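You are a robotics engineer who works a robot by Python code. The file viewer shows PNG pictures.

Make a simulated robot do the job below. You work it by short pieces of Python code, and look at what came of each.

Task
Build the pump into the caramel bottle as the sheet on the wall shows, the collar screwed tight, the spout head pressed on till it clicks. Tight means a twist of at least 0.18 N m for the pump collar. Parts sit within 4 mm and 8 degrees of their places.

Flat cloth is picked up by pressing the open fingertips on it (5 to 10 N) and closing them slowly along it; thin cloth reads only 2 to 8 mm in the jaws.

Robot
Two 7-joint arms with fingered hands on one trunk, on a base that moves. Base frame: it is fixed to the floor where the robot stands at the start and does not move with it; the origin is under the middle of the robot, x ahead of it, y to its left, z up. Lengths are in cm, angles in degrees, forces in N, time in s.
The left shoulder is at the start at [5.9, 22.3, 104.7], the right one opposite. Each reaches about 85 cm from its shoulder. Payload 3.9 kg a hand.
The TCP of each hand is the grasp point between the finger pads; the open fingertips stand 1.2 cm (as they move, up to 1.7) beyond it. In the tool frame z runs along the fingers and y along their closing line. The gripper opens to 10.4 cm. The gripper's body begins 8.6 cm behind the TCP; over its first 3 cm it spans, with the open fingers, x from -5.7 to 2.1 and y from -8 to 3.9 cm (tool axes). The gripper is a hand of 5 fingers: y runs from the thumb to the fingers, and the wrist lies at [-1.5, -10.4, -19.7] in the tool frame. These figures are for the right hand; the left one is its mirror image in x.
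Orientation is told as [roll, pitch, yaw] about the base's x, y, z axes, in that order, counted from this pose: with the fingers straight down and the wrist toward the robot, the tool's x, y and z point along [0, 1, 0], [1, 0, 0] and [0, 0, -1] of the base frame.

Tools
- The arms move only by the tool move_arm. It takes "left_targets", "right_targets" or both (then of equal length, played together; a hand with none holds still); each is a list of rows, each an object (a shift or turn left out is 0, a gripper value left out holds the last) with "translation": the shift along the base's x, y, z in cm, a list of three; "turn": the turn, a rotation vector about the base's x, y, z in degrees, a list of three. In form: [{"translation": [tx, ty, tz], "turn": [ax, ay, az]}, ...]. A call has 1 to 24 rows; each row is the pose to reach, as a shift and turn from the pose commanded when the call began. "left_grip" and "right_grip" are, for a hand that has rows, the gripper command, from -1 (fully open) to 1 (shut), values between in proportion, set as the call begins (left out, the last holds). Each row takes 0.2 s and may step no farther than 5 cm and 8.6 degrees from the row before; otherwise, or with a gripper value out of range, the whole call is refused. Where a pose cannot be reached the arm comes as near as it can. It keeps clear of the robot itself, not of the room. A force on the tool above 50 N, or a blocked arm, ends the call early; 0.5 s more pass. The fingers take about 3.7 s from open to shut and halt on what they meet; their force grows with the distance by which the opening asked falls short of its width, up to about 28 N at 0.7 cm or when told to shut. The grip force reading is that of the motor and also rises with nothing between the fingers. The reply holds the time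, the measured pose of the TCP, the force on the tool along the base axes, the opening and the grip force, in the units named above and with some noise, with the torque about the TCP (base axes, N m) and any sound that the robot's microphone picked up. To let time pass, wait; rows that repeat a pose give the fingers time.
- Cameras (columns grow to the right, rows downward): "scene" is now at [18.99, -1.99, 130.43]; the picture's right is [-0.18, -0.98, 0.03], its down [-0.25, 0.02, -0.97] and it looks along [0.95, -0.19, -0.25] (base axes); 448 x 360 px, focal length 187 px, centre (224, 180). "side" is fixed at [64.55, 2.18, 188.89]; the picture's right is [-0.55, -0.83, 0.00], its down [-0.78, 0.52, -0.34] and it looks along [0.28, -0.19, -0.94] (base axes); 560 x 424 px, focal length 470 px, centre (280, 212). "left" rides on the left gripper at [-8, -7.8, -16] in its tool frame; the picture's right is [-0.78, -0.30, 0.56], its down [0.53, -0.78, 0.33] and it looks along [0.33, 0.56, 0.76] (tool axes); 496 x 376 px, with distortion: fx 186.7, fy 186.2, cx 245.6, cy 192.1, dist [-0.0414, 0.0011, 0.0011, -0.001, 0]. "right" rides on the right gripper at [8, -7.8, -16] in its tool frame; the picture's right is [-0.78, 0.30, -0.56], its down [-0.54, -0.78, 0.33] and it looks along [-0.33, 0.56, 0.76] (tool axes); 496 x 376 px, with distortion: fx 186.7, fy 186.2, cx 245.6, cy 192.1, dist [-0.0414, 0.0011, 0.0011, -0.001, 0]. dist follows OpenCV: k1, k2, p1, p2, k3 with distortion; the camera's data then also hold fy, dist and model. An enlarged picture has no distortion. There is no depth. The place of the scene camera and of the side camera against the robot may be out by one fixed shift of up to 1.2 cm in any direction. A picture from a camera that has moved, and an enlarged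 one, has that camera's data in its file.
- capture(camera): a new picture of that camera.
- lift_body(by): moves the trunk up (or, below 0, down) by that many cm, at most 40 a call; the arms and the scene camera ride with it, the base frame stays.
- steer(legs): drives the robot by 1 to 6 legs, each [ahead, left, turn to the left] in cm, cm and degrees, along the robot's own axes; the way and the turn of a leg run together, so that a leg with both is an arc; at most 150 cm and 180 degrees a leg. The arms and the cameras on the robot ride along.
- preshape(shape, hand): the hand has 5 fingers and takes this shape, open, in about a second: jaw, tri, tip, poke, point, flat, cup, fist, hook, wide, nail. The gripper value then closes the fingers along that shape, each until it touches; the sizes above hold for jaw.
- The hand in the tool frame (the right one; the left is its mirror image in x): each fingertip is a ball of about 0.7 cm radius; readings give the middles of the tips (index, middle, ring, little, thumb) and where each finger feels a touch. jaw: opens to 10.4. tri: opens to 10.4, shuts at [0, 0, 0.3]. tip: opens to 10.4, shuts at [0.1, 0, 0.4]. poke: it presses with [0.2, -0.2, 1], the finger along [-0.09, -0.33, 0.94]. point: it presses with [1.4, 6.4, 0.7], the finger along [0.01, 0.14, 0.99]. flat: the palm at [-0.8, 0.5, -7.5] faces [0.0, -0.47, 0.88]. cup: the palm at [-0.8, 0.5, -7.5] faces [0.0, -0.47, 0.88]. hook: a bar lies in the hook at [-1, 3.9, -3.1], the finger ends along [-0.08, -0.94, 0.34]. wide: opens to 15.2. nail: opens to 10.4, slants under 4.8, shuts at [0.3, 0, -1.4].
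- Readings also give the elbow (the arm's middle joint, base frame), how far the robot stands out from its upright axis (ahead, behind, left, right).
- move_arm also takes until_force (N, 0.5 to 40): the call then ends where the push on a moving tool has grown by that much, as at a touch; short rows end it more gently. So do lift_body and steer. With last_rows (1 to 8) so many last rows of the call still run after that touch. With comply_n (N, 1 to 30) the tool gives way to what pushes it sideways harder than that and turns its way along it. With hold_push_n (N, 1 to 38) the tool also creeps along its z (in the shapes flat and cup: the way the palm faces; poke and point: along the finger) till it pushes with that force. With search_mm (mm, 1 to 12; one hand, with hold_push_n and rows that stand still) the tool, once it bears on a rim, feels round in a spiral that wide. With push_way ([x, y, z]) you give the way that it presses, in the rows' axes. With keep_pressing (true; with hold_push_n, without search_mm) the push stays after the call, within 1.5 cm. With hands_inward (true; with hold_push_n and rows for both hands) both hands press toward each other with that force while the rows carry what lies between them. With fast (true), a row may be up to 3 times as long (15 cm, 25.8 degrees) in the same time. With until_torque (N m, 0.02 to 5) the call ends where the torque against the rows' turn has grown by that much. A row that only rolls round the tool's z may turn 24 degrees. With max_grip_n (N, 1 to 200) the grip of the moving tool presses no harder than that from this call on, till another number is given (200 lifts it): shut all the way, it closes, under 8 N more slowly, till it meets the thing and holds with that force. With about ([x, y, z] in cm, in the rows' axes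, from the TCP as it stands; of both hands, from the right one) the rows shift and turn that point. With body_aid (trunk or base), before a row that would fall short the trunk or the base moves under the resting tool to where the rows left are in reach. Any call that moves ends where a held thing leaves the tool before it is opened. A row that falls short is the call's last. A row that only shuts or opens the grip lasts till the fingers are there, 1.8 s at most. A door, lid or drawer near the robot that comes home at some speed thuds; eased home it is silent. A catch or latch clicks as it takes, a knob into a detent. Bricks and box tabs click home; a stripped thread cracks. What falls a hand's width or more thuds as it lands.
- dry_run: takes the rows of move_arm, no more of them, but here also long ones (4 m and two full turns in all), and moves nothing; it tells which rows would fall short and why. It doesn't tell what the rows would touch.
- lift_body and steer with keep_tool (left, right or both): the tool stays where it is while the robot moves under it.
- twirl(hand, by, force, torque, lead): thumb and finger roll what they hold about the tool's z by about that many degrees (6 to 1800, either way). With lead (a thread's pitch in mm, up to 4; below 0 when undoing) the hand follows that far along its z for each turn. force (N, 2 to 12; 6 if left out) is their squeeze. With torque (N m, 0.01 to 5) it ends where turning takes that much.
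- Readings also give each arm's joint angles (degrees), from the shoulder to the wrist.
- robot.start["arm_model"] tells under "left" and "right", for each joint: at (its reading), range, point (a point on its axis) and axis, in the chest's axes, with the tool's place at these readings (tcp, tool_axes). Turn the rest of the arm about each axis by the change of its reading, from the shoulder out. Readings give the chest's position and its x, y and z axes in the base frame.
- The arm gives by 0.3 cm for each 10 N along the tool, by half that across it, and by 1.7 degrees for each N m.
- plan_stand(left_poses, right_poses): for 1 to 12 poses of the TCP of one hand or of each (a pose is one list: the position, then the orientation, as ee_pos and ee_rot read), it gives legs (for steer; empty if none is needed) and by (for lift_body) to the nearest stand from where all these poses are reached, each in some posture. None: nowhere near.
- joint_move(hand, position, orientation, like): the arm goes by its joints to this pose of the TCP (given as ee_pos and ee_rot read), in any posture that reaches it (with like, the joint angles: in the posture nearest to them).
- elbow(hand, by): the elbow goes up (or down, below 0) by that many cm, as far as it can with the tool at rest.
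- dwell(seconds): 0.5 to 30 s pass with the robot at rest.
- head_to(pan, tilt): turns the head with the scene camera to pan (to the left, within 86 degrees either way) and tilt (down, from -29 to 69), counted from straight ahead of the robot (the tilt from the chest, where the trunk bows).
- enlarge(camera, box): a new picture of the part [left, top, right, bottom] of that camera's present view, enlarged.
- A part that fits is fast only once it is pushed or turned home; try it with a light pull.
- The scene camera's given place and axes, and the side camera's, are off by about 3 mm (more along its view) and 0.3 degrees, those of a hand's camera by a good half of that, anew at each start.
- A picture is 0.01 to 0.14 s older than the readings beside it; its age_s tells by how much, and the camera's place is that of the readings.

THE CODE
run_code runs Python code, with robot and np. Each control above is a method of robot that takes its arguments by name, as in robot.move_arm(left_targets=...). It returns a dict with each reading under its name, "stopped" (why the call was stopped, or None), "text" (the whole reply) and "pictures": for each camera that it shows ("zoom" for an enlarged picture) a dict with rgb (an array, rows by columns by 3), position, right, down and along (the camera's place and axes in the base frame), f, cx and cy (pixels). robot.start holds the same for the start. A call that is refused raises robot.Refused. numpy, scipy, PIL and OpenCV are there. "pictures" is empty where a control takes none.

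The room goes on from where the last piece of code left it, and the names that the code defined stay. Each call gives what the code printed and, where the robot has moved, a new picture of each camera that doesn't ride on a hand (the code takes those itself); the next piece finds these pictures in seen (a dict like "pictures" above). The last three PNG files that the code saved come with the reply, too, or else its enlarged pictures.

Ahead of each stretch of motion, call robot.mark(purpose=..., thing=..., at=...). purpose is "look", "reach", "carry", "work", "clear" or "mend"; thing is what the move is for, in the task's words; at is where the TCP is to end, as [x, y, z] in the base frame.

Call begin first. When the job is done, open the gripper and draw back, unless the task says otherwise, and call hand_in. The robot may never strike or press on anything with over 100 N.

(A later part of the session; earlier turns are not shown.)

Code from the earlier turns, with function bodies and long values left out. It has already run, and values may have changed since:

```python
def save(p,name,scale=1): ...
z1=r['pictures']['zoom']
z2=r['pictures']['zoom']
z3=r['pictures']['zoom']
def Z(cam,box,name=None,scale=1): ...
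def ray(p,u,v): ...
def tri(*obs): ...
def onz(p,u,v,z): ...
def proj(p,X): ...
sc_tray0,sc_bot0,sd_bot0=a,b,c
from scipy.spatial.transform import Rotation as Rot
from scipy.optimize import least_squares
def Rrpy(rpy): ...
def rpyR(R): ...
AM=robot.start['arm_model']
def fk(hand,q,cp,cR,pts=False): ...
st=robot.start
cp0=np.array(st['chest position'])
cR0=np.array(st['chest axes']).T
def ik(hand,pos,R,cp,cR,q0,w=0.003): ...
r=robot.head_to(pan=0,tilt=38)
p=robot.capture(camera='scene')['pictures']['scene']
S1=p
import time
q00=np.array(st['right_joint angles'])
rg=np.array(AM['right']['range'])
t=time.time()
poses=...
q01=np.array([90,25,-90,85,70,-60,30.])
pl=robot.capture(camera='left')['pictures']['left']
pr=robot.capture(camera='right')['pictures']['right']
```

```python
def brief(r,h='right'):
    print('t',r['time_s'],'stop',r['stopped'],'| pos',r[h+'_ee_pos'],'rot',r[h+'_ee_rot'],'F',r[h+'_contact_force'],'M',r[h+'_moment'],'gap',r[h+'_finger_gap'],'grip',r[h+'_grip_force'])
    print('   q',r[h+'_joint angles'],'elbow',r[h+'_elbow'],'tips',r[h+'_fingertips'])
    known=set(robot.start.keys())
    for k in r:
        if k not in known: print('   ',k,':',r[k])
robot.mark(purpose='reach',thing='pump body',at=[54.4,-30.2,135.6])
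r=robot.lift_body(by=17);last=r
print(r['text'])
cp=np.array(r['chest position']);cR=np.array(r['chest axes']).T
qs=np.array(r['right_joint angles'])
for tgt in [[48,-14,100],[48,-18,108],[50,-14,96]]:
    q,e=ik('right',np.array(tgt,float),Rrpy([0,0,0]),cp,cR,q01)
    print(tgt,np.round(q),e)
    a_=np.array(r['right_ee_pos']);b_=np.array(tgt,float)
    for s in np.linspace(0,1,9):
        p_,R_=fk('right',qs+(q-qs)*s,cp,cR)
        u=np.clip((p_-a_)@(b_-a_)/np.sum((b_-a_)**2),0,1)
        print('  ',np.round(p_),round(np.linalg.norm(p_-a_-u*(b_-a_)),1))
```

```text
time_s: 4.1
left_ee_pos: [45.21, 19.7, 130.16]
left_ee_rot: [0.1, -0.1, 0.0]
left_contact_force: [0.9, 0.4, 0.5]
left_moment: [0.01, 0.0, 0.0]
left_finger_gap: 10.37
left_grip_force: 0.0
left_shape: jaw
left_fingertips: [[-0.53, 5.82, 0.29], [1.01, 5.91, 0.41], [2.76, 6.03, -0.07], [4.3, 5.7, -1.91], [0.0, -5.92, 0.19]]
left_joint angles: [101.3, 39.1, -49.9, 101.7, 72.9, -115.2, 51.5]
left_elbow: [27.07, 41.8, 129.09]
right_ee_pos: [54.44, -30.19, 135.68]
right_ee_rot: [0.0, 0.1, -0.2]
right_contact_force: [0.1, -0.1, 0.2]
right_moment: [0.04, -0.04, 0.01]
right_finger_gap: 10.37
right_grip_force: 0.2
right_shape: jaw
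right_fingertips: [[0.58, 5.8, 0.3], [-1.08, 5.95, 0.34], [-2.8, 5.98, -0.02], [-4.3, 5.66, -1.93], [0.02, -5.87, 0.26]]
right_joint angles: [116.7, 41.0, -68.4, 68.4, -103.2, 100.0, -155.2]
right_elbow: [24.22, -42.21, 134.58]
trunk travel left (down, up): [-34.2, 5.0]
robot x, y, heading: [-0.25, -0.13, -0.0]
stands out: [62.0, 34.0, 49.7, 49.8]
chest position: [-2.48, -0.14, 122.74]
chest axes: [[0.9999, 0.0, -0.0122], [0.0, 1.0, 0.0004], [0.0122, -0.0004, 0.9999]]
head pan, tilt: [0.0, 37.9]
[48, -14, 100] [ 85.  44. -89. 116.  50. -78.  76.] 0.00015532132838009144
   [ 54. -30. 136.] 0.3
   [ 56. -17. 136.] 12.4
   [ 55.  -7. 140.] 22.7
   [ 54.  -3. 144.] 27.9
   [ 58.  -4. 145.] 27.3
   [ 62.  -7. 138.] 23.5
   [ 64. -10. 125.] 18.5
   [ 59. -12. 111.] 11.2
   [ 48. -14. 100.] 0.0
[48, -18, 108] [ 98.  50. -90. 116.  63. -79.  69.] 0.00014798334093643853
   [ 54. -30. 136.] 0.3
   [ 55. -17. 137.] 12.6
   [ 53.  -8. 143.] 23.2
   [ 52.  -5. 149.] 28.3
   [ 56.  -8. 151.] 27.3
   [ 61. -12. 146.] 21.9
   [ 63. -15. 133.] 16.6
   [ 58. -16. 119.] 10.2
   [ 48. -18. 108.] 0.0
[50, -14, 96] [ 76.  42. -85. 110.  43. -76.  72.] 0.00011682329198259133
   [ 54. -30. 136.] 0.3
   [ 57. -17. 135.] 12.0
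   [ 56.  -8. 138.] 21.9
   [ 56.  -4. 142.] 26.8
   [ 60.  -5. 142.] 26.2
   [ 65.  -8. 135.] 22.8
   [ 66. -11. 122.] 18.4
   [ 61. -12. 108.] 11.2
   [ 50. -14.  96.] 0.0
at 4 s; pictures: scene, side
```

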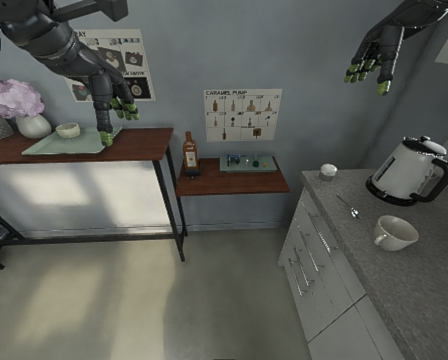

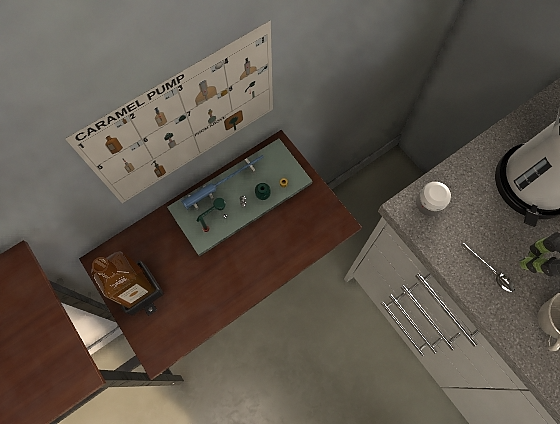

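```python
for P in poses:
    q,e=ik('right',np.array(P[:3]),Rrpy(P[3:]),cp+[53,8,0],cR,q01)
    el=fk('right',q,cp+[53,8,0],cR,True)[2][3]
    print('  ',np.round(q).astype(int),round(e,2),int(np.min(np.minimum(q-rg[:,0],rg[:,1]-q))),np.round(el))
q,e=ik('right',np.array([48,-12,99.]),Rrpy([0,0,1]),cp,cR,q01);print(q)
robot.mark(purpose='reach',thing='pump body',at=[48,-12,99])
try:
    r=robot.joint_move(hand='right',position=[48,-12,99],orientation=[0,0,1],like=[float(x) for x in q]);last=r
    brief(r)
except robot.Refused as ex: print('refused',ex)
```

```text
[ 54  23 -69  74  26 -62  56] 0.0 45 [ 79. -25. 105.]
   [ 62  22 -51 113  35 -40 121] 0.0 31 [ 82. -25. 109.]
   [ 28  17 -45 102  42 -19  81] 0.0 39 [ 70. -23.  95.]
   [ 49  38 -65  78  80 -48 -34] 0.0 61 [ 75. -33. 105.]
   [ 47  50 -60  65 102 -54 -65] 0.0 61 [ 71. -38. 108.]
   [ 85  12 -80  88  74 -62  16] 0.0 35 [ 87. -19. 120.]
   [ 94   7 -74  70 104 -74 -27] 0.0 30 [ 87. -17. 125.]
   [ 97   4 -95  92  59 -79  83] 0.0 26 [ 87. -15. 126.]
   [ 84   3 -76  61 108 -77 -55] 0.0 26 [ 87. -14. 120.]
[ 84.26632503  40.56070502 -89.98929397 114.47473798  47.94808192
 -78.45930298  77.29885855]
t 9.9 stop None | pos [47.94, -11.96, 98.97] rot [0.0, -0.2, 1.0] F [0.5, 0.8, -0.2] M [0.01, 0.02, -0.02] gap 10.38 grip 0.1
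   q [81.6, 40.7, -86.8, 115.0, 46.7, -80.2, 76.1] elbow [27.05, -42.17, 119.01] tips [[0.58, 5.8, 0.3], [-1.08, 5.95, 0.34], [-2.8, 5.98, -0.02], [-4.3, 5.66, -1.93], [0.02, -5.87, 0.26]]
at 10 s; pictures: scene, side
```

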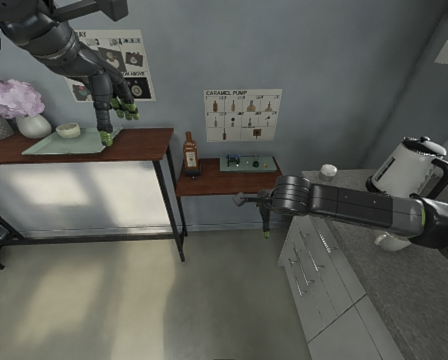

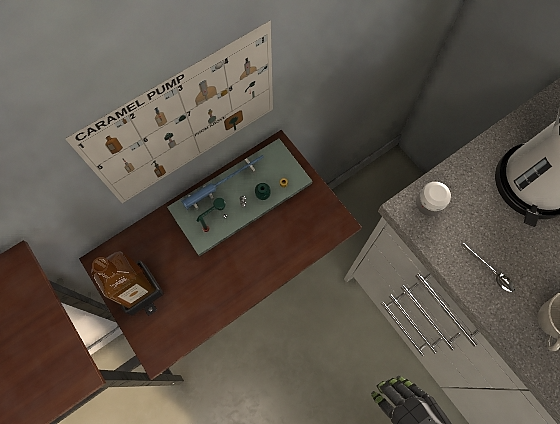

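```python
def ZW(cam,X,zoom=6,name=None,scale=1):
    p=robot.capture(camera=cam)['pictures'][cam]
    H,W=p['rgb'].shape[:2]
    if 'dist' in p:
        Xc=np.array(X,float)-p['position'];x=(Xc@p['right'])/(Xc@p['along']);y=(Xc@p['down'])/(Xc@p['along'])
        k1,k2,p1,p2,k3=p['dist'];r2=x*x+y*y;rad=1+k1*r2+k2*r2*r2
        u=p['cx']+p['f']*(x*rad+2*p1*x*y+p2*(r2+2*x*x));v=p['cy']+p['fy']*(y*rad+p1*(r2+2*y*y)+2*p2*x*y)
    else: u,v=proj(p,X)
    w,h=W/zoom/2,H/zoom/2
    u=np.clip(u,w,W-w);v=np.clip(v,h,H-h)
    return Z(cam,[u-w,v-h,u+w,v+h],name,scale)
sdA=ZW('side',[107.5,-6,81],6,'a.png',2)
sdB=ZW('side',[107,-20,81],6,'b.png',2)
sdN=ZW('side',[100.4,18.8,95],6)
robot.mark(purpose='reach',thing='pump body',at=[101,-4,99])
r=robot.steer(legs=[[53,8,0]]);last=r
print(r['text'])
```

```text
time_s: 13.5
left_ee_pos: [98.22, 28.33, 130.42]
left_ee_rot: [0.1, -0.1, 0.2]
left_contact_force: [0.0, 0.3, 0.3]
left_moment: [0.02, -0.01, -0.01]
left_finger_gap: 10.37
left_grip_force: 0.1
left_shape: jaw
left_fingertips: [[-0.53, 5.82, 0.29], [1.01, 5.91, 0.41], [2.76, 6.03, -0.07], [4.3, 5.7, -1.91], [0.0, -5.92, 0.19]]
left_joint angles: [101.5, 39.0, -49.8, 101.5, 73.1, -115.4, 51.5]
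left_elbow: [80.3, 50.36, 128.93]
right_ee_pos: [101.25, -3.56, 99.03]
right_ee_rot: [0.0, -0.1, 1.3]
right_contact_force: [-0.2, -0.6, 0.0]
right_moment: [-0.01, -0.02, 0.02]
right_finger_gap: 10.38
right_grip_force: 0.0
right_shape: jaw
right_fingertips: [[0.58, 5.8, 0.3], [-1.08, 5.95, 0.34], [-2.8, 5.98, -0.02], [-4.3, 5.66, -1.93], [0.02, -5.87, 0.26]]
right_joint angles: [81.7, 40.9, -86.7, 115.0, 47.1, -80.3, 75.9]
right_elbow: [80.7, -33.66, 118.92]
trunk travel left (down, up): [-34.2, 5.0]
robot x, y, heading: [53.34, 8.44, 0.4]
stands out: [55.5, 34.1, 49.7, 48.6]
chest position: [50.75, 8.39, 122.73]
chest axes: [[0.9999, 0.0046, -0.0107], [-0.0046, 1.0, -0.0001], [0.0107, 0.0001, 0.9999]]
head pan, tilt: [0.0, 37.9]
at 14 s; pictures: scene, side, a.png, b.png
```

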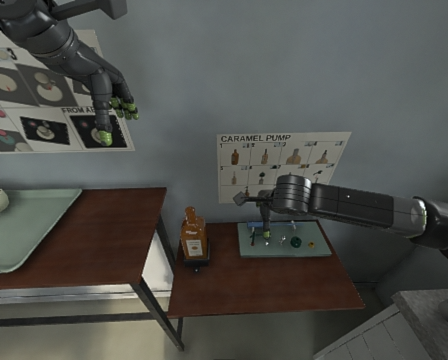

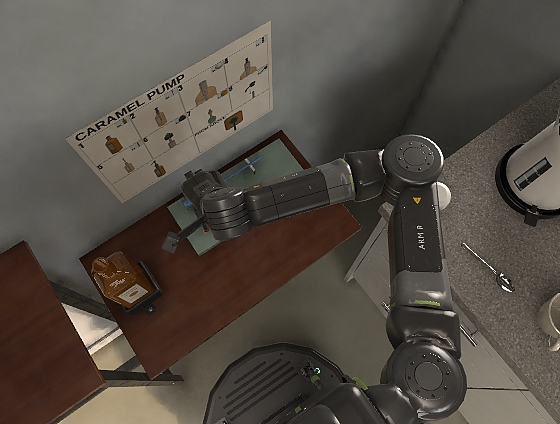

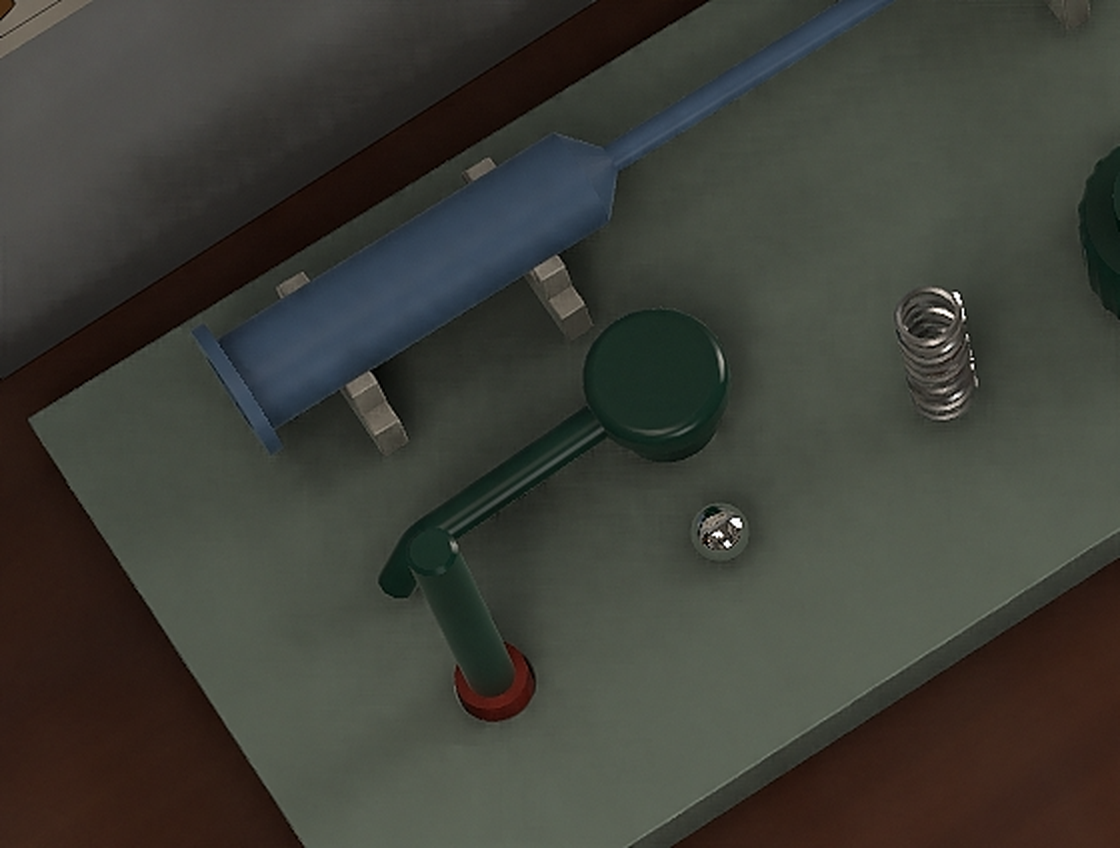

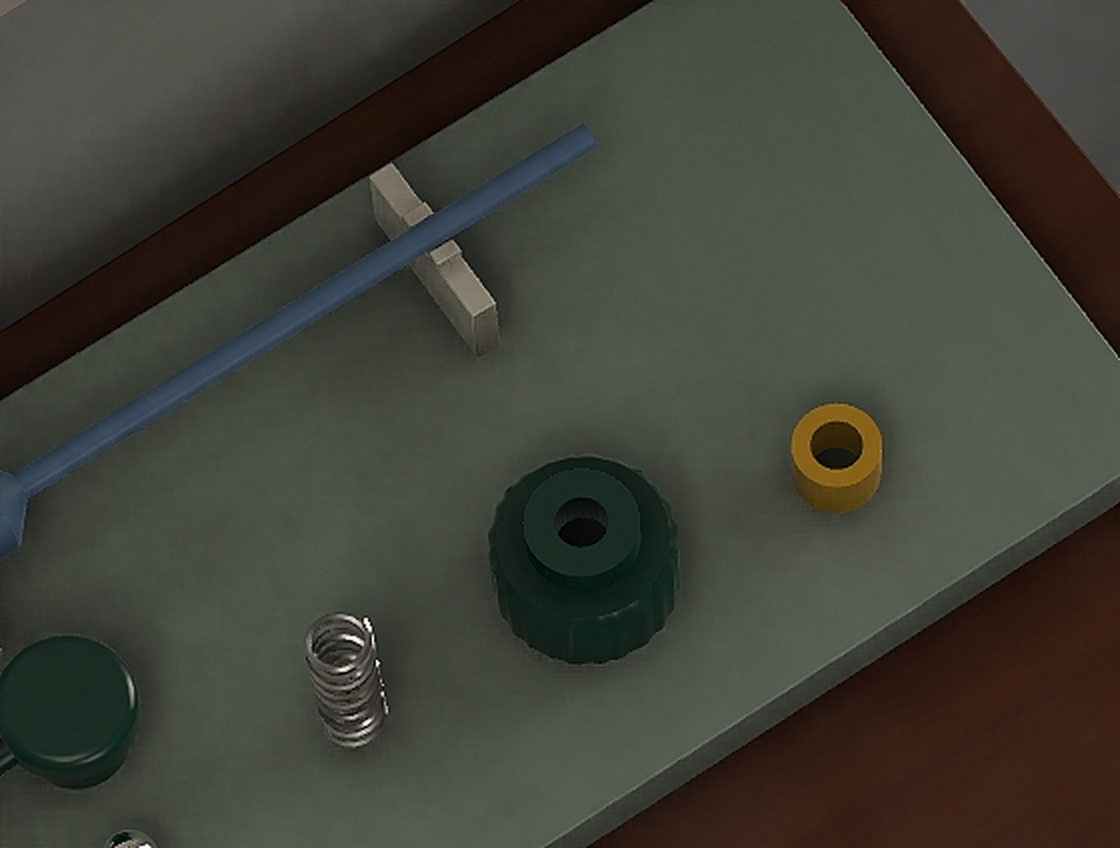

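```python
robot.mark(purpose='reach',thing='pump body',at=[111.7,-3,81.4])
r=robot.preshape(shape='tri',hand='right');last=r;brief(r)
pr=robot.capture(camera='right')['pictures']['right'];save(pr,'a.png',2)
rA=ZW('right',[107.5,-6,82],6,'b.png',2)
sA=ZW('scene',[107.5,-12,82],5,'c.png',2.5)
print({k:v for k,v in rA.items() if k!='rgb'});print({k:v for k,v in sA.items() if k!='rgb'})
```

```text
t 14.4 stop None | pos [101.35, -3.48, 98.97] rot [0.0, 0.0, 1.3] F [-0.7, -0.3, 0.3] M [0.01, 0.02, -0.01] gap 10.2 grip 0.0
   q [81.7, 40.8, -86.7, 114.8, 47.1, -80.2, 75.8] elbow [80.8, -33.65, 118.74] tips [[0.91, 5.84, 0.32], [-0.92, 5.85, 0.4], [-2.52, -0.79, -5.02], [-3.64, -0.8, -5.57], [0.02, -5.87, 0.26]]
{'position': array([ 93.59,   4.27, 114.96]), 'right': array([ 0.3134, -0.7692,  0.5568]), 'down': array([-0.7664, -0.5511, -0.33  ]), 'along': array([ 0.5607, -0.3234, -0.7623]), 'f': 1104.6, 'cx': 434.9, 'cy': 7.4, 'age_s': 0.024}
{'position': array([ 62.72,   8.41, 144.3 ]), 'right': array([ 3.8e-03, -1.0e+00,  2.0e-04]), 'down': array([-0.624 , -0.0025, -0.7814]), 'along': array([ 0.7814,  0.0029, -0.624 ]), 'f': 934.2, 'cx': -36.5, 'cy': -83.0, 'age_s': 0.031}
at 14 s; pictures: scene, side, a.png, b.png, c.png
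```

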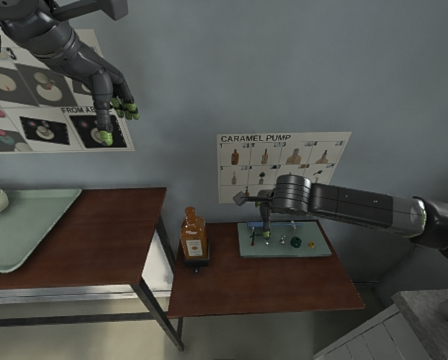

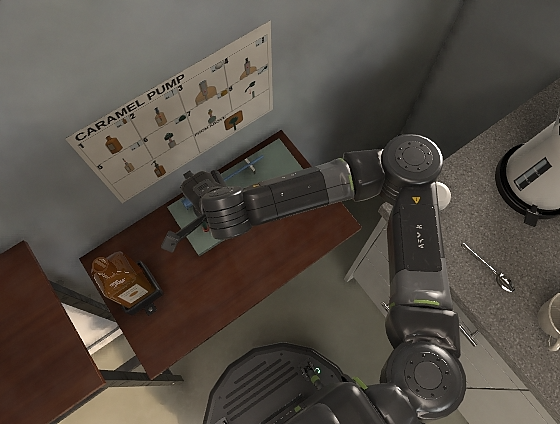

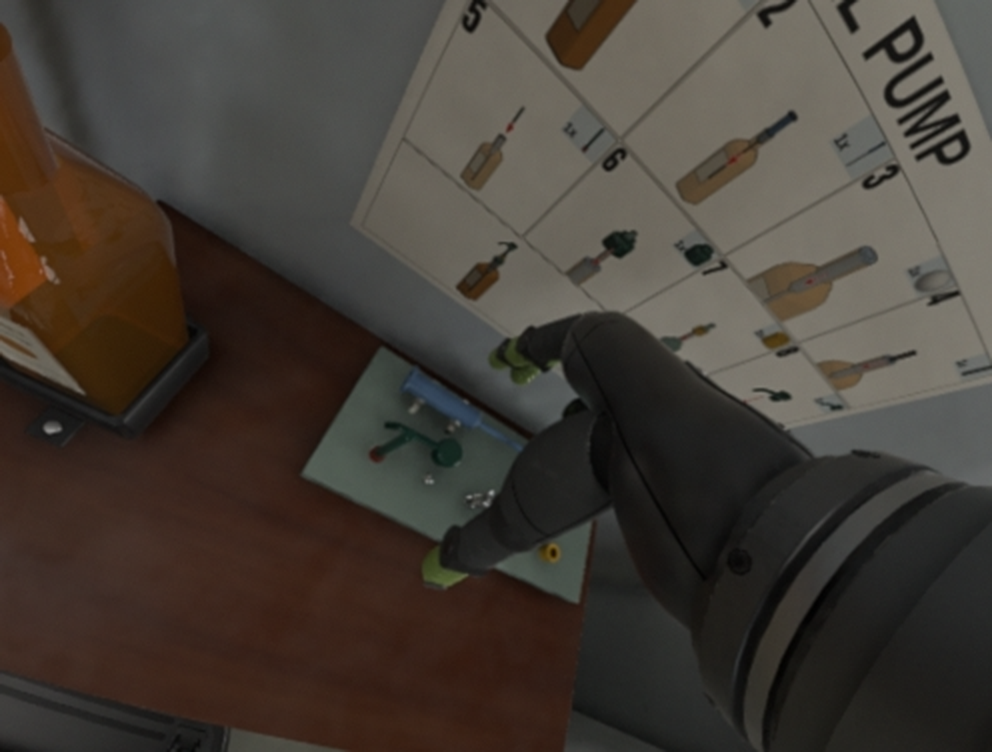

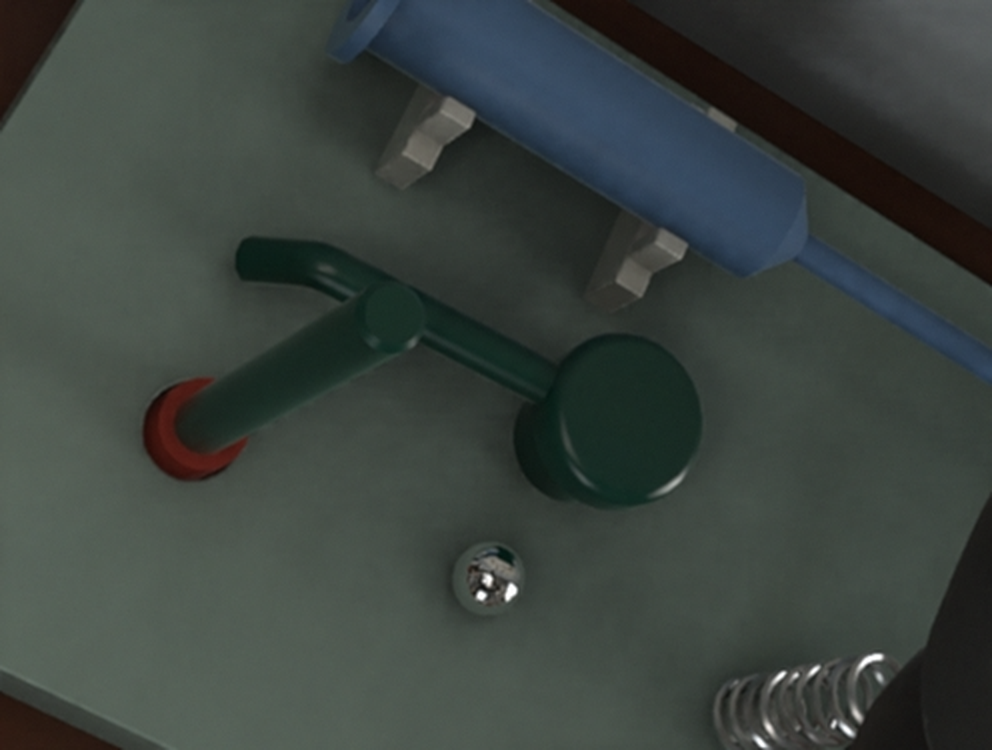

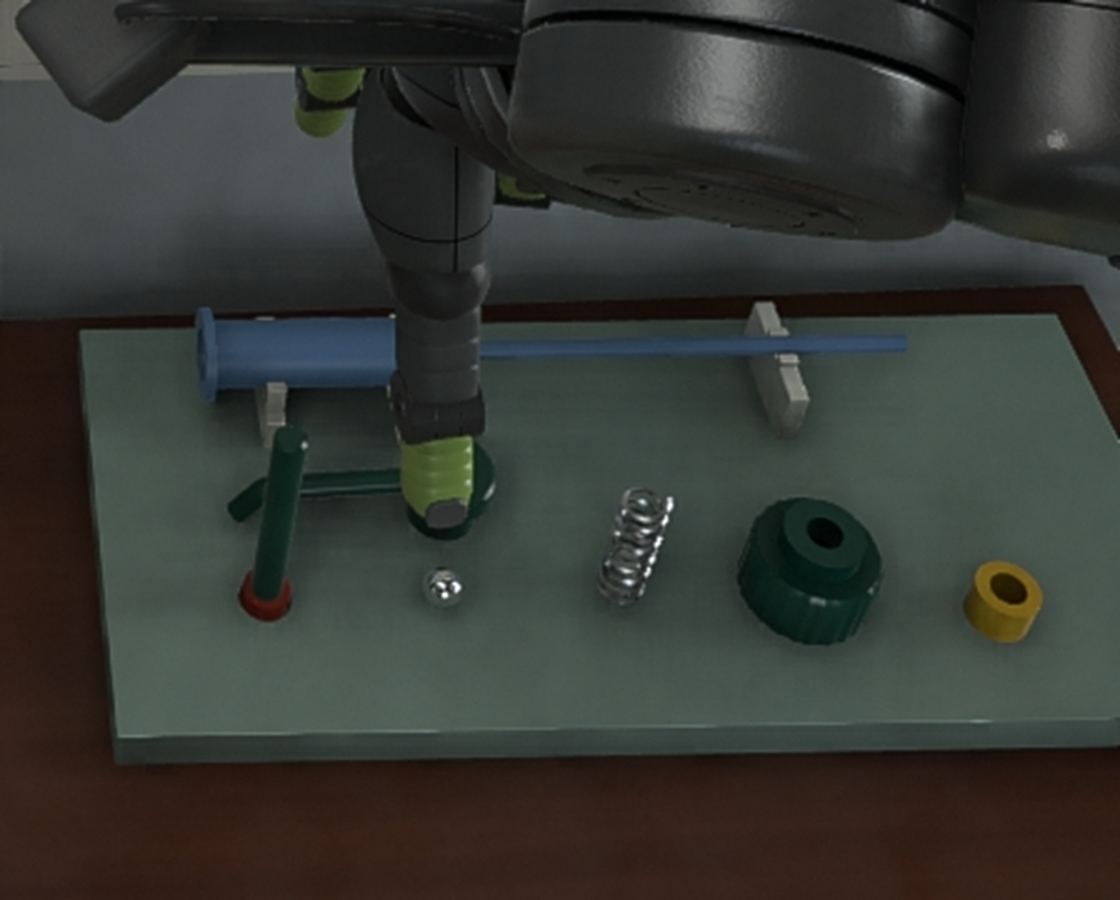

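```python
lA=ZW('left',[107.5,-12,82],6,'a.png',2)
lN=ZW('left',[99,18.8,98],6,'b.png',2)
sN=ZW('scene',[99,18.8,93],5,'c.png',2.5)
F={'ball':[(sdA,720/2,532/2),(rA,489/2,578/2),(sA,443/2.5,586/2.5),(sc_tray0,151,207.5)],
'stem':[(sdA,433/2,549/2),(rA,392/2,316/2),(sA,291/2.5,438/2.5),(sc_tray0,84,129.5)]}
for k,o in F.items():
    print(k,'side+right',tri(o[0],o[1]),'scene+right',tri(o[2],o[1]),'side+scene',tri(o[0],o[2]),'scene0+right',tri(o[3],o[1]),'scene+scene0',tri(o[2],o[3]))
```

```text
ball side+right (array([104.33,  -7.62,  80.79]), array([0.53, 0.53])) scene+right (array([106.15,  -9.  ,  76.71]), array([0.18, 0.18])) side+scene (array([103.83,  -7.74,  80.35]), array([0.18, 0.18])) scene0+right (array([105.52,  -8.34,  78.73]), array([0.13, 0.13])) scene+scene0 (array([104.35,  -8.14,  79.37]), array([0., 0.]))
stem side+right (array([103.62,  -2.04,  89.84]), array([0.45, 0.45])) scene+right (array([106.47,  -3.31,  84.1 ]), array([0.15, 0.15])) side+scene (array([103.92,  -2.33,  87.64]), array([0.17, 0.17])) scene0+right (array([105.42,  -2.69,  86.6 ]), array([0.14, 0.14])) scene+scene0 (array([104.15,  -2.56,  87.2 ]), array([0.01, 0.01]))
at 14 s; pictures: a.png, b.png, c.png
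```

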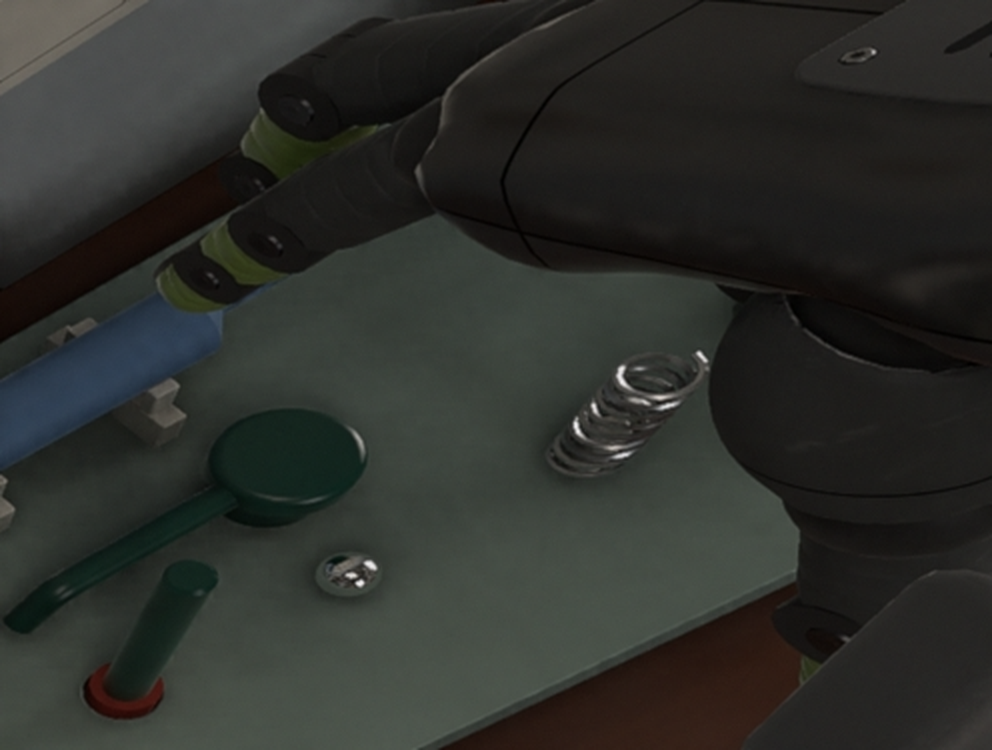

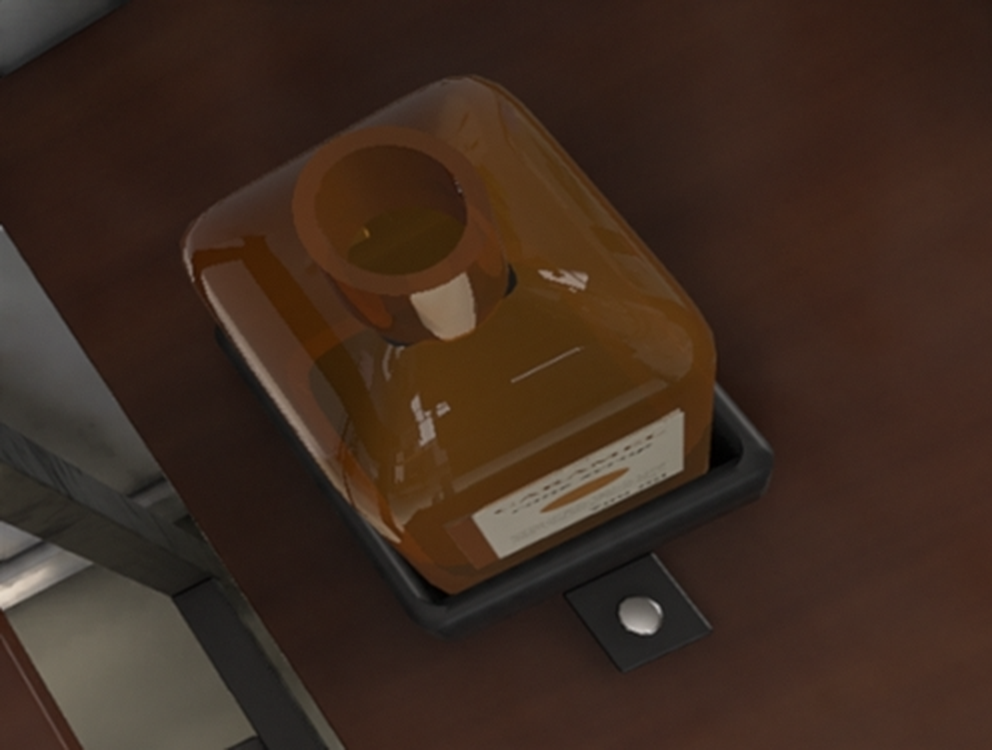

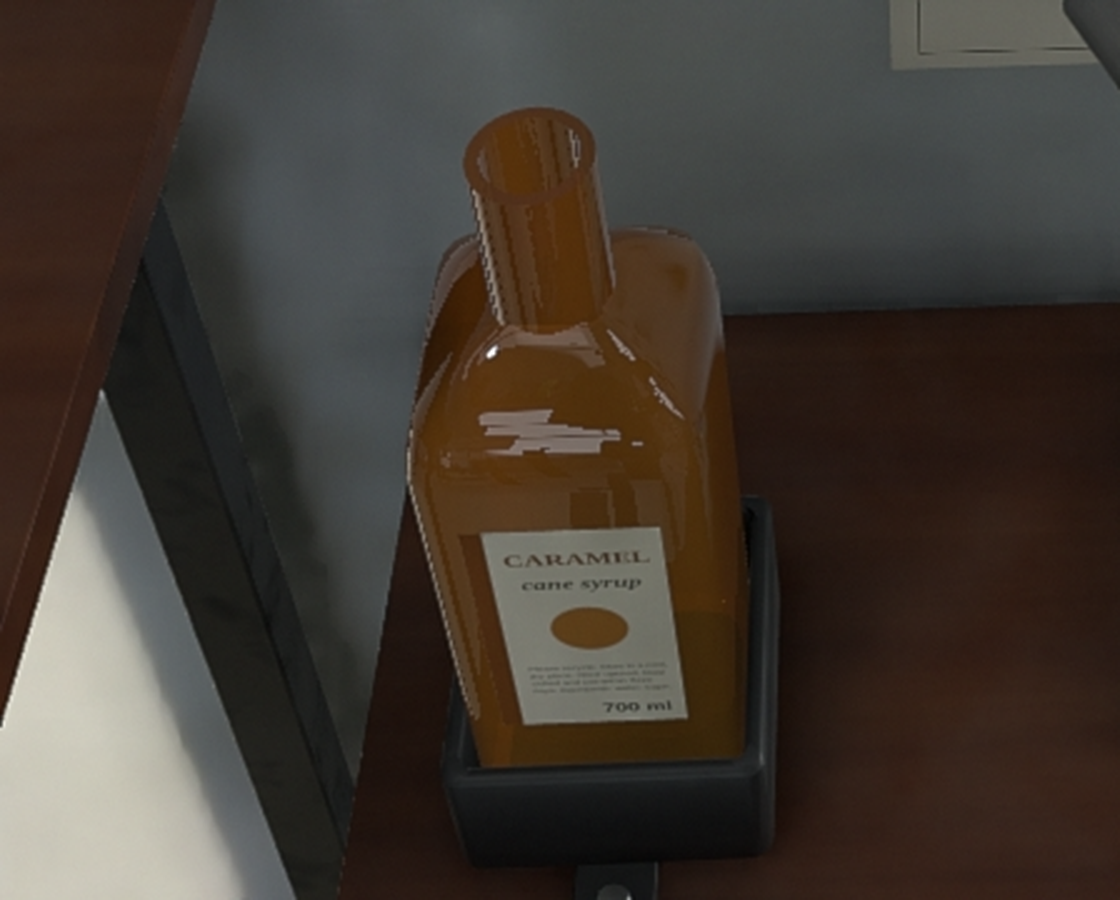

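```python
rr=robot.enlarge(camera='right',box=[0,180,83,243]);print(rr.keys());rS=rr['pictures']['zoom'];save(rS,'a.png',2)
rB=ZW('right',[104.5,-26,80],6,'b.png',2)
rC=ZW('right',[113.5,-2,81],6,'c.png',2)
```

```text
dict_keys(['stopped', 'text', '5.03 times; it has an f, cx and cy of its own', 'pictures'])
at 14 s; pictures: a.png, b.png, c.png
```

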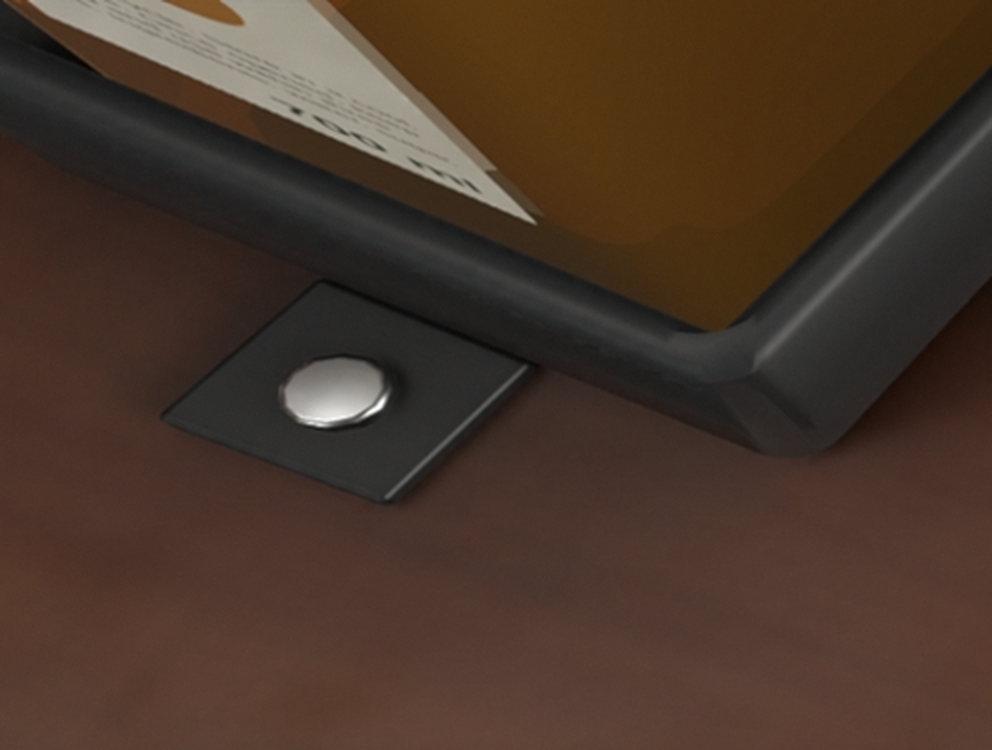

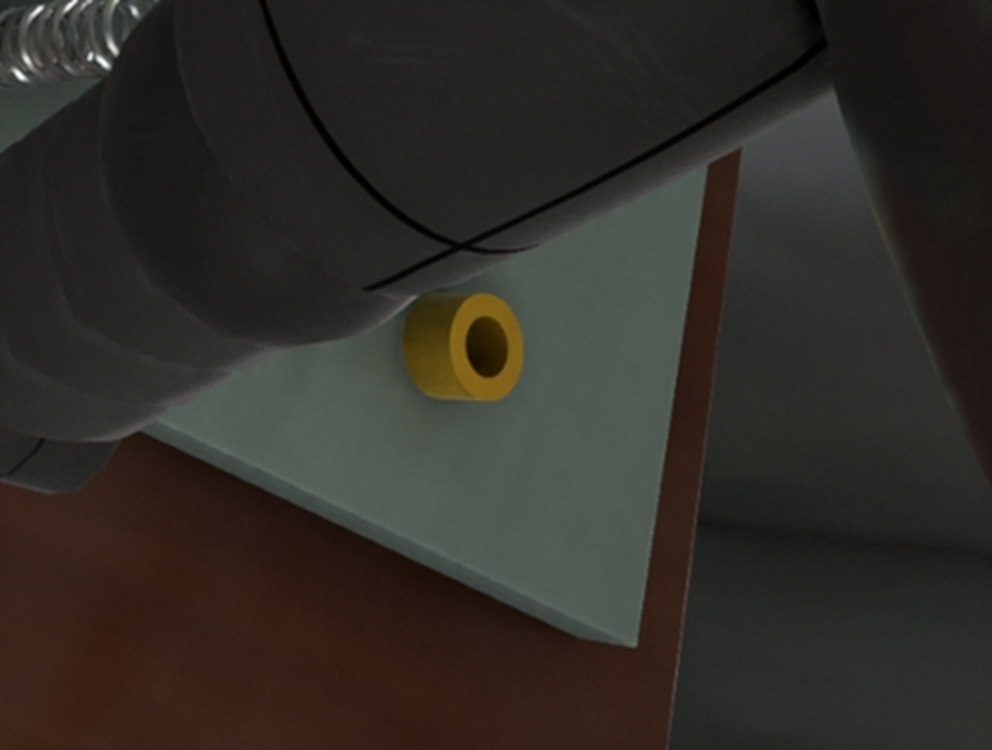

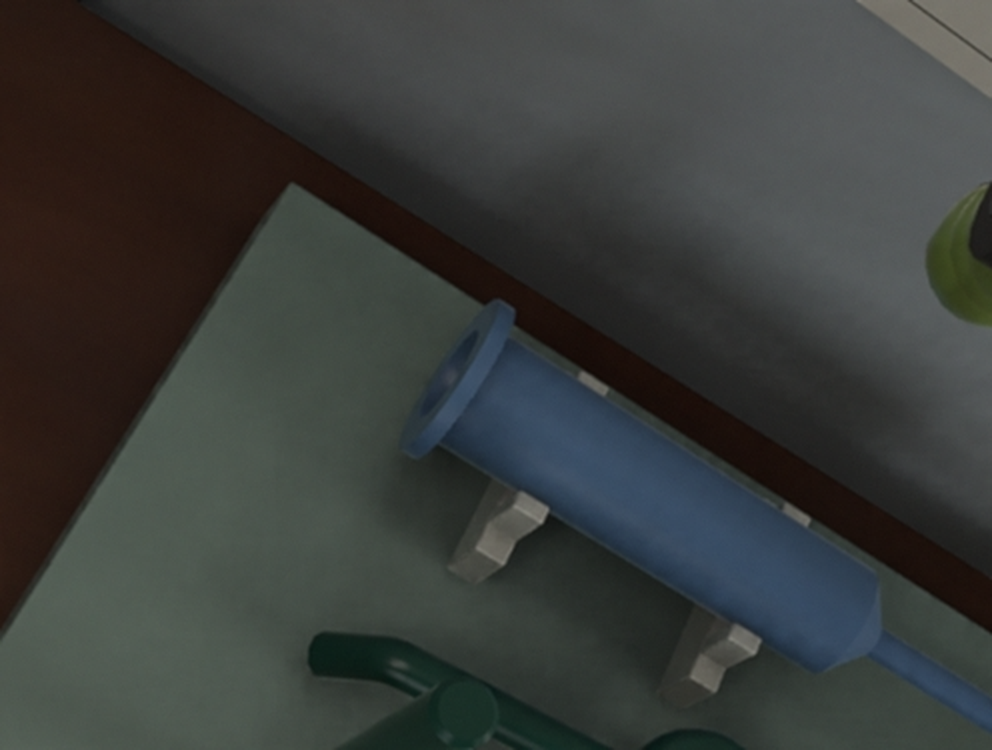

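```python
OBS=[]
def ob(cam,p,s,**pts):
    p['cam']=cam
    for k,(u,v) in pts.items(): OBS.append((cam,p,k,u/s,v/s))
ob('side',sdA,2,ball=(720,532),stem=(433,549),head=(655,371),trayBL=(28,418))
ob('side',sdB,2,ring=(836,445),collar=(581,522),tip=(590,134))
ob('side',sd_bot0,2,neck=(264,249),screw=(763,691),labBR=(743,515),labBL=(570,633),labTR=(627,435))
ob('side',z3,1,trayFR=(516,168),trayFL=(146,407))
ob('right',rA,2,ball=(489,578),stem=(392,316),head=(633,414))
ob('right',rS,2,screw=(334,390),labBR=(537,224))
ob('right',rB,2,ring=(487,347),trayFR=(637,646))
ob('right',rC,2,trayBL=(292,183),flange=(449,378))
ob('left',lA,2,ball=(348,574),stem=(190,578),head=(289,453))
ob('left',lN,2,neck=(391,210),screw=(640,615),labBR=(683,473),labBL=(500,560),labTR=(682,409))
ob('scene',sA,2.5,ball=(443,586),stem=(291,438),ring=(1008,588),collar=(825,532),tip=(907,343),trayBL=(79,330),trayFL=(115,740),flange=(202,354))
ob('scene',sN,2.5,neck=(530,156),labBR=(687,718),labBL=(524,724),labTR=(659,527))
ob('scene',sc_tray0,2,ball=(302,415),stem=(168,259),ring=(691,376),collar=(560,342),tip=(637,266),trayFL=(49,510),trayFR=(854,435),trayBL=(55,324))
ob('scene',sc_bot0,2,neck=(402,94),screw=(423,622),labBR=(473,478),labBL=(373,487),labTR=(459,308))
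CAMS=['scene','side','left','right']
CAL={c:np.zeros(6) for c in CAMS};SH=np.zeros(3)
def corr(p,cam=None,cal=None,sh=None):
    cam=cam or p['cam'];c=(cal or CAL)[cam];sh=SH if sh is None else sh
    R=np.array([p['right'],p['down'],p['along']]).T
    pos=np.array(p['position'])+R@c[:3]+(sh if cam in('scene','side') else 0)
    R2=R@Rot.from_rotvec(np.radians(c[3:])).as_matrix()
    q={k:p[k] for k in('f','cx','cy','rgb')};q.update(position=pos,right=R2[:,0],down=R2[:,1],along=R2[:,2]);return q
PRI={}
def bundle(show=True):
    global CAL,SH,PT
    names=sorted({o[2] for o in OBS})
    X0=[tri(*[(o[1],o[3],o[4]) for o in OBS if o[2]==n])[0] if sum(o[2]==n for o in OBS)>1 else PRI[n][0] for n in names]
    def f(x):
        cal={c:x[6*i:6*i+6] for i,c in enumerate(CAMS)};sh=x[24:27];P=dict(zip(names,x[27:].reshape(-1,3)))
        out=[];cache={}
        for cam,p,n,u,v in OBS:
            if id(p) not in cache: cache[id(p)]=corr(p,cam,cal,sh)
            q=cache[id(p)];d=(P[n]-q['position'])@q['along']
            sig=np.hypot(0.7,0.025*p['f']/d)
            out+=list((proj(q,P[n])-[u,v])/sig)
        for c in CAMS:
            k=1 if c in('scene','side') else .55
            out+=list(cal[c]/(k*np.array([.2,.2,.3,.2,.2,.2])))
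        out+=list(sh/.6)
        for n,(m,s) in PRI.items(): out+=list((P[n]-m)/s)
        return np.array(out)
    s=least_squares(f,np.r_[np.zeros(27),np.ravel(X0)],loss='soft_l1',f_scale=2)
    x=s.x;CAL={c:x[6*i:6*i+6] for i,c in enumerate(CAMS)};SH=x[24:27];PT=dict(zip(names,x[27:].reshape(-1,3)))
    sd=np.sqrt(np.diag(np.linalg.inv(s.jac.T@s.jac)))
    if show:
        for c in CAMS: print(c,np.round(CAL[c],2))
        print('shift',np.round(SH,2),'rms',np.sqrt(np.mean(s.fun[:2*len(OBS)]**2)))
        for i,n in enumerate(names): print(n,np.round(PT[n],2),np.round(sd[27+3*i:30+3*i],2))
        for i,o in enumerate(OBS):
            if np.abs(s.fun[2*i:2*i+2]).max()>2: print('  big',o[0],o[2],np.round(s.fun[2*i:2*i+2],1))
bundle()
```

```text
scene [-0.05 -0.07  0.26 -0.07 -0.14  0.05]
side [ 0.08 -0.03 -0.09  0.06 -0.   -0.06]
left [ 0.05 -0.    0.06  0.03  0.06 -0.06]
right [-0.02 -0.01 -0.11 -0.02  0.    0.07]
shift [ 0.74 -0.2   0.51] rms 0.4360215008068121
ball [105.12  -8.01  79.9 ] [0.12 0.12 0.17]
collar [105.39 -19.34  82.45] [0.14 0.13 0.17]
flange [112.15  -1.    82.3 ] [0.31 0.13 0.48]
head [108.16  -8.52  81.81] [0.13 0.12 0.2 ]
labBL [97.23 20.41 84.68] [0.12 0.1  0.18]
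labBR [97.44 15.95 84.65] [0.11 0.1  0.17]
labTR [97.48 15.96 93.68] [0.11 0.1  0.17]
neck [101.16  18.62 103.21] [0.11 0.09 0.17]
ring [104.51 -25.08  80.85] [0.13 0.14 0.16]
screw [95.47 18.37 78.3 ] [0.11 0.1  0.17]
stem [104.99  -2.51  87.67] [0.12 0.11 0.16]
tip [113.03 -24.46  81.85] [0.15 0.14 0.18]
trayBL [115.39   2.72  79.4 ] [0.15 0.11 0.2 ]
trayFL [100.34   2.37  79.29] [0.14 0.11 0.18]
trayFR [101.17 -31.61  79.44] [0.13 0.15 0.16]
at 14 s; pictures: none, as the robot has not moved
```

```python
np.set_printoptions(precision=2,suppress=True)
A_=corr(sdA);B_=corr(sdB)
def W(q,u,v,z,s=2): return onz(q,u/s,v/s,z)
zb=81.87
print('flange ends',W(A_,193,331,zb),W(A_,273,455,zb))
print('barrel near flange',W(A_,217,343,zb),W(A_,274,428,zb))
print('barrel end',W(A_,553,133,zb),W(A_,612,217,zb))
print('cone end',W(A_,612,160,zb),'tip',W(B_,584,123,zb),W(B_,597,146,zb))
print('sup1',W(A_,360,385,81.6),W(A_,291,284,81.6),'sup2',W(A_,546,268,81.6),W(A_,478,168,81.6))
print('sup1 top',tri((A_,360/2,385/2),(corr(rA),458/2,112/2),(corr(sA),277/2.5,388/2.5)))
print('sup2 top',tri((A_,546/2,268/2),(corr(rA),670/2,243/2),(corr(lA),163/2,387/2)))
c1=corr(z1,'scene');c2=corr(z2,'side')
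print('sheet',tri((c1,19,42),(c2,47,275)),tri((c1,422,44),(c2,504,12)),tri((c1,408,301),(c2,510,210)),tri((c1,34,322),(c2,175,419)))
print('shelf back edge',W(corr(rC),80,2,77.9),W(corr(rC),990,566,77.9),W(B_,0,333,77.9),W(B_,520,0,77.9))
def size(q,px,X,s=2): return px/s*((np.array(X)-q['position'])@q['along'])/q['f']
print('ball d',size(A_,59,PT['ball']),'stem d',size(A_,51,PT['stem']),'piston',size(A_,80,PT['ball']),'head',size(A_,144,PT['head']),'ring',size(B_,90,PT['ring']),size(B_,53,PT['ring']),'collar',size(B_,192,PT['ring']),size(B_,115,PT['collar']),size(B_,53,PT['collar']),'spring',size(B_,72,[105,-13,84]),'neck',size(corr(sd_bot0),163,PT['neck']),size(corr(sd_bot0),128,PT['neck']))
```

```text
flange ends [114.1   -1.03  81.87] [110.82  -1.07  81.87]
barrel near flange [113.59  -1.32  81.87] [111.32  -1.38  81.87]
barrel end [113.85  -9.46  81.87] [111.55  -9.52  81.87]
cone end [112.65 -10.17  81.87] tip [113.33 -24.47  81.87] [112.72 -24.4   81.87]
sup1 [111.29  -3.32  81.6 ] [114.02  -3.24  81.6 ] sup2 [111.43  -7.83  81.6 ] [114.15  -7.78  81.6 ]
sup1 top (array([111.18,  -3.35,  81.84]), array([0.04, 0.02, 0.04]))
sup2 top (array([111.27,  -7.82,  81.96]), array([0.02, 0.04, 0.04]))
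sheet (array([117.02,  10.75, 119.98]), array([0.03, 0.03])) (array([118.88, -31.3 , 119.99]), array([0.04, 0.04])) (array([118.97, -31.41,  89.78]), array([0., 0.])) (array([116.93,  10.65,  90.03]), array([0.09, 0.09]))
shelf back edge [116.97   7.49  77.9 ] [118.13 -13.84  77.9 ] [117.8  -12.08  77.9 ] [118.45 -25.89  77.9 ]
ball d 1.21817715474428 stem d 0.9771219107176545 piston 1.6517656335515658 head 2.9518213591681746 ring 1.8926084102438958 1.1145360638102941 collar 4.03756460852031 2.3706960315198082 1.0925816493091292 spring 1.448909509314845 neck 3.0690318304541706 2.410037265632723
at 14 s; pictures: none, as the robot has not moved
```

```python
from scipy.interpolate import PchipInterpolator
def pose(h='right',r=None):
    r=r or last
    return np.array(r[h+'_ee_pos'],float),Rrpy(r[h+'_ee_rot'])
def path(h,wps,n=None,step=3.5,ang=7.0,ease=0.6):
    p0,Rs=pose(h)
    P=[np.zeros(6)]
    for w in wps:
        Rw=Rs if len(w)==1 or w[1] is None else (Rrpy(w[1]) if np.ndim(w[1])==1 else w[1])
        P.append(np.r_[np.array(w[0],float)-p0,Rot.from_matrix(Rw@Rs.T).as_rotvec(degrees=True)])
    P=np.array(P)
    def cost(D): return np.maximum(np.linalg.norm(D[:,:3],axis=1)/step,np.linalg.norm(D[:,3:],axis=1)/ang)+1e-9
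    s=np.r_[0,np.cumsum(cost(np.diff(P,axis=0)))]
    fine=PchipInterpolator(s,P)(np.linspace(0,s[-1],400))
    s2=np.r_[0,np.cumsum(cost(np.diff(fine,axis=0)))]
    if n is None: n=int(min(24,max(2,np.ceil(s2[-1]*(1+ease*.5)))))
    for e in (ease,ease/2,0):
        t=np.arange(1,n+1)/n;t=(1-e)*t+e*(3*t*t-2*t**3)
        Q=np.array([np.interp(t*s2[-1],s2,fine[:,i]) for i in range(6)]).T
        D=np.diff(np.r_[np.zeros((1,6)),Q],axis=0)
        if np.linalg.norm(D[:,:3],axis=1).max()<4.95 and np.linalg.norm(D[:,3:],axis=1).max()<8.55: break
    return [{'translation':[float(x) for x in q[:3]],'turn':[float(x) for x in q[3:]]} for q in Q]
def G(gap): return float(np.clip(1-2*gap/10.4,-1,1))
def go(wps,n=None,gap=None,step=3.5,ang=7.0,ease=0.6,quiet=False,**kw):
    global last
    if gap is not None: kw['right_grip']=G(gap)
    r=robot.move_arm(right_targets=path('right',wps,n,step,ang,ease),**kw);last=r
    if not quiet: brief(r)
    return r
Lp=[104,35.5,112];Lr=[0,-45,-45]
Rl=Rrpy(Lr);cam=np.array(Lp)+Rl@[-8,-7.8,-16];print('left cam',cam)
for X in ([101.2,18.6,103],[101.2,18.6,113],[101.2,18.6,127],[105,-8,80],[105,-25,80]):
    d=Rl.T@(np.array(X)-cam);al=d@[.33,.56,.76];print(245.6+186*(d@[-.78,-.3,.56])/al,192+186*(d@[.53,-.78,.33])/al)
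lrows=path('left',[(Lp,Lr)],12);rrows=path('right',[([110.3,-5.55,91],[0,-10,1.4])],12)
print(robot.dry_run(left_targets=lrows,right_targets=rrows)['text'])
```

```text
left cam [ 86.44  41.74 117.8 ]
382.79988385813044 191.59024238165694
343.32099928507216 130.05957203424
279.4278361731117 30.477499252510825
457.11568134762115 203.26162535491454
469.43504288988765 164.01230145195325
every row is in reach
left fingertips at the last pose, as now bent (base frame): [[106.5, 32.1, 116.1], [107.8, 33.2, 116.1], [108.9, 34.5, 116.4], [108.9, 36.7, 117.6], [101.1, 38.4, 107.9]]
right fingertips at the last pose, as now bent (base frame): [[116.1, -4.5, 91.8], [116.3, -6.3, 91.7], [108.8, -8.1, 95.8], [108.6, -9.3, 96.4], [104.6, -5.7, 89.8]]
at 14 s; pictures: scene, side
```

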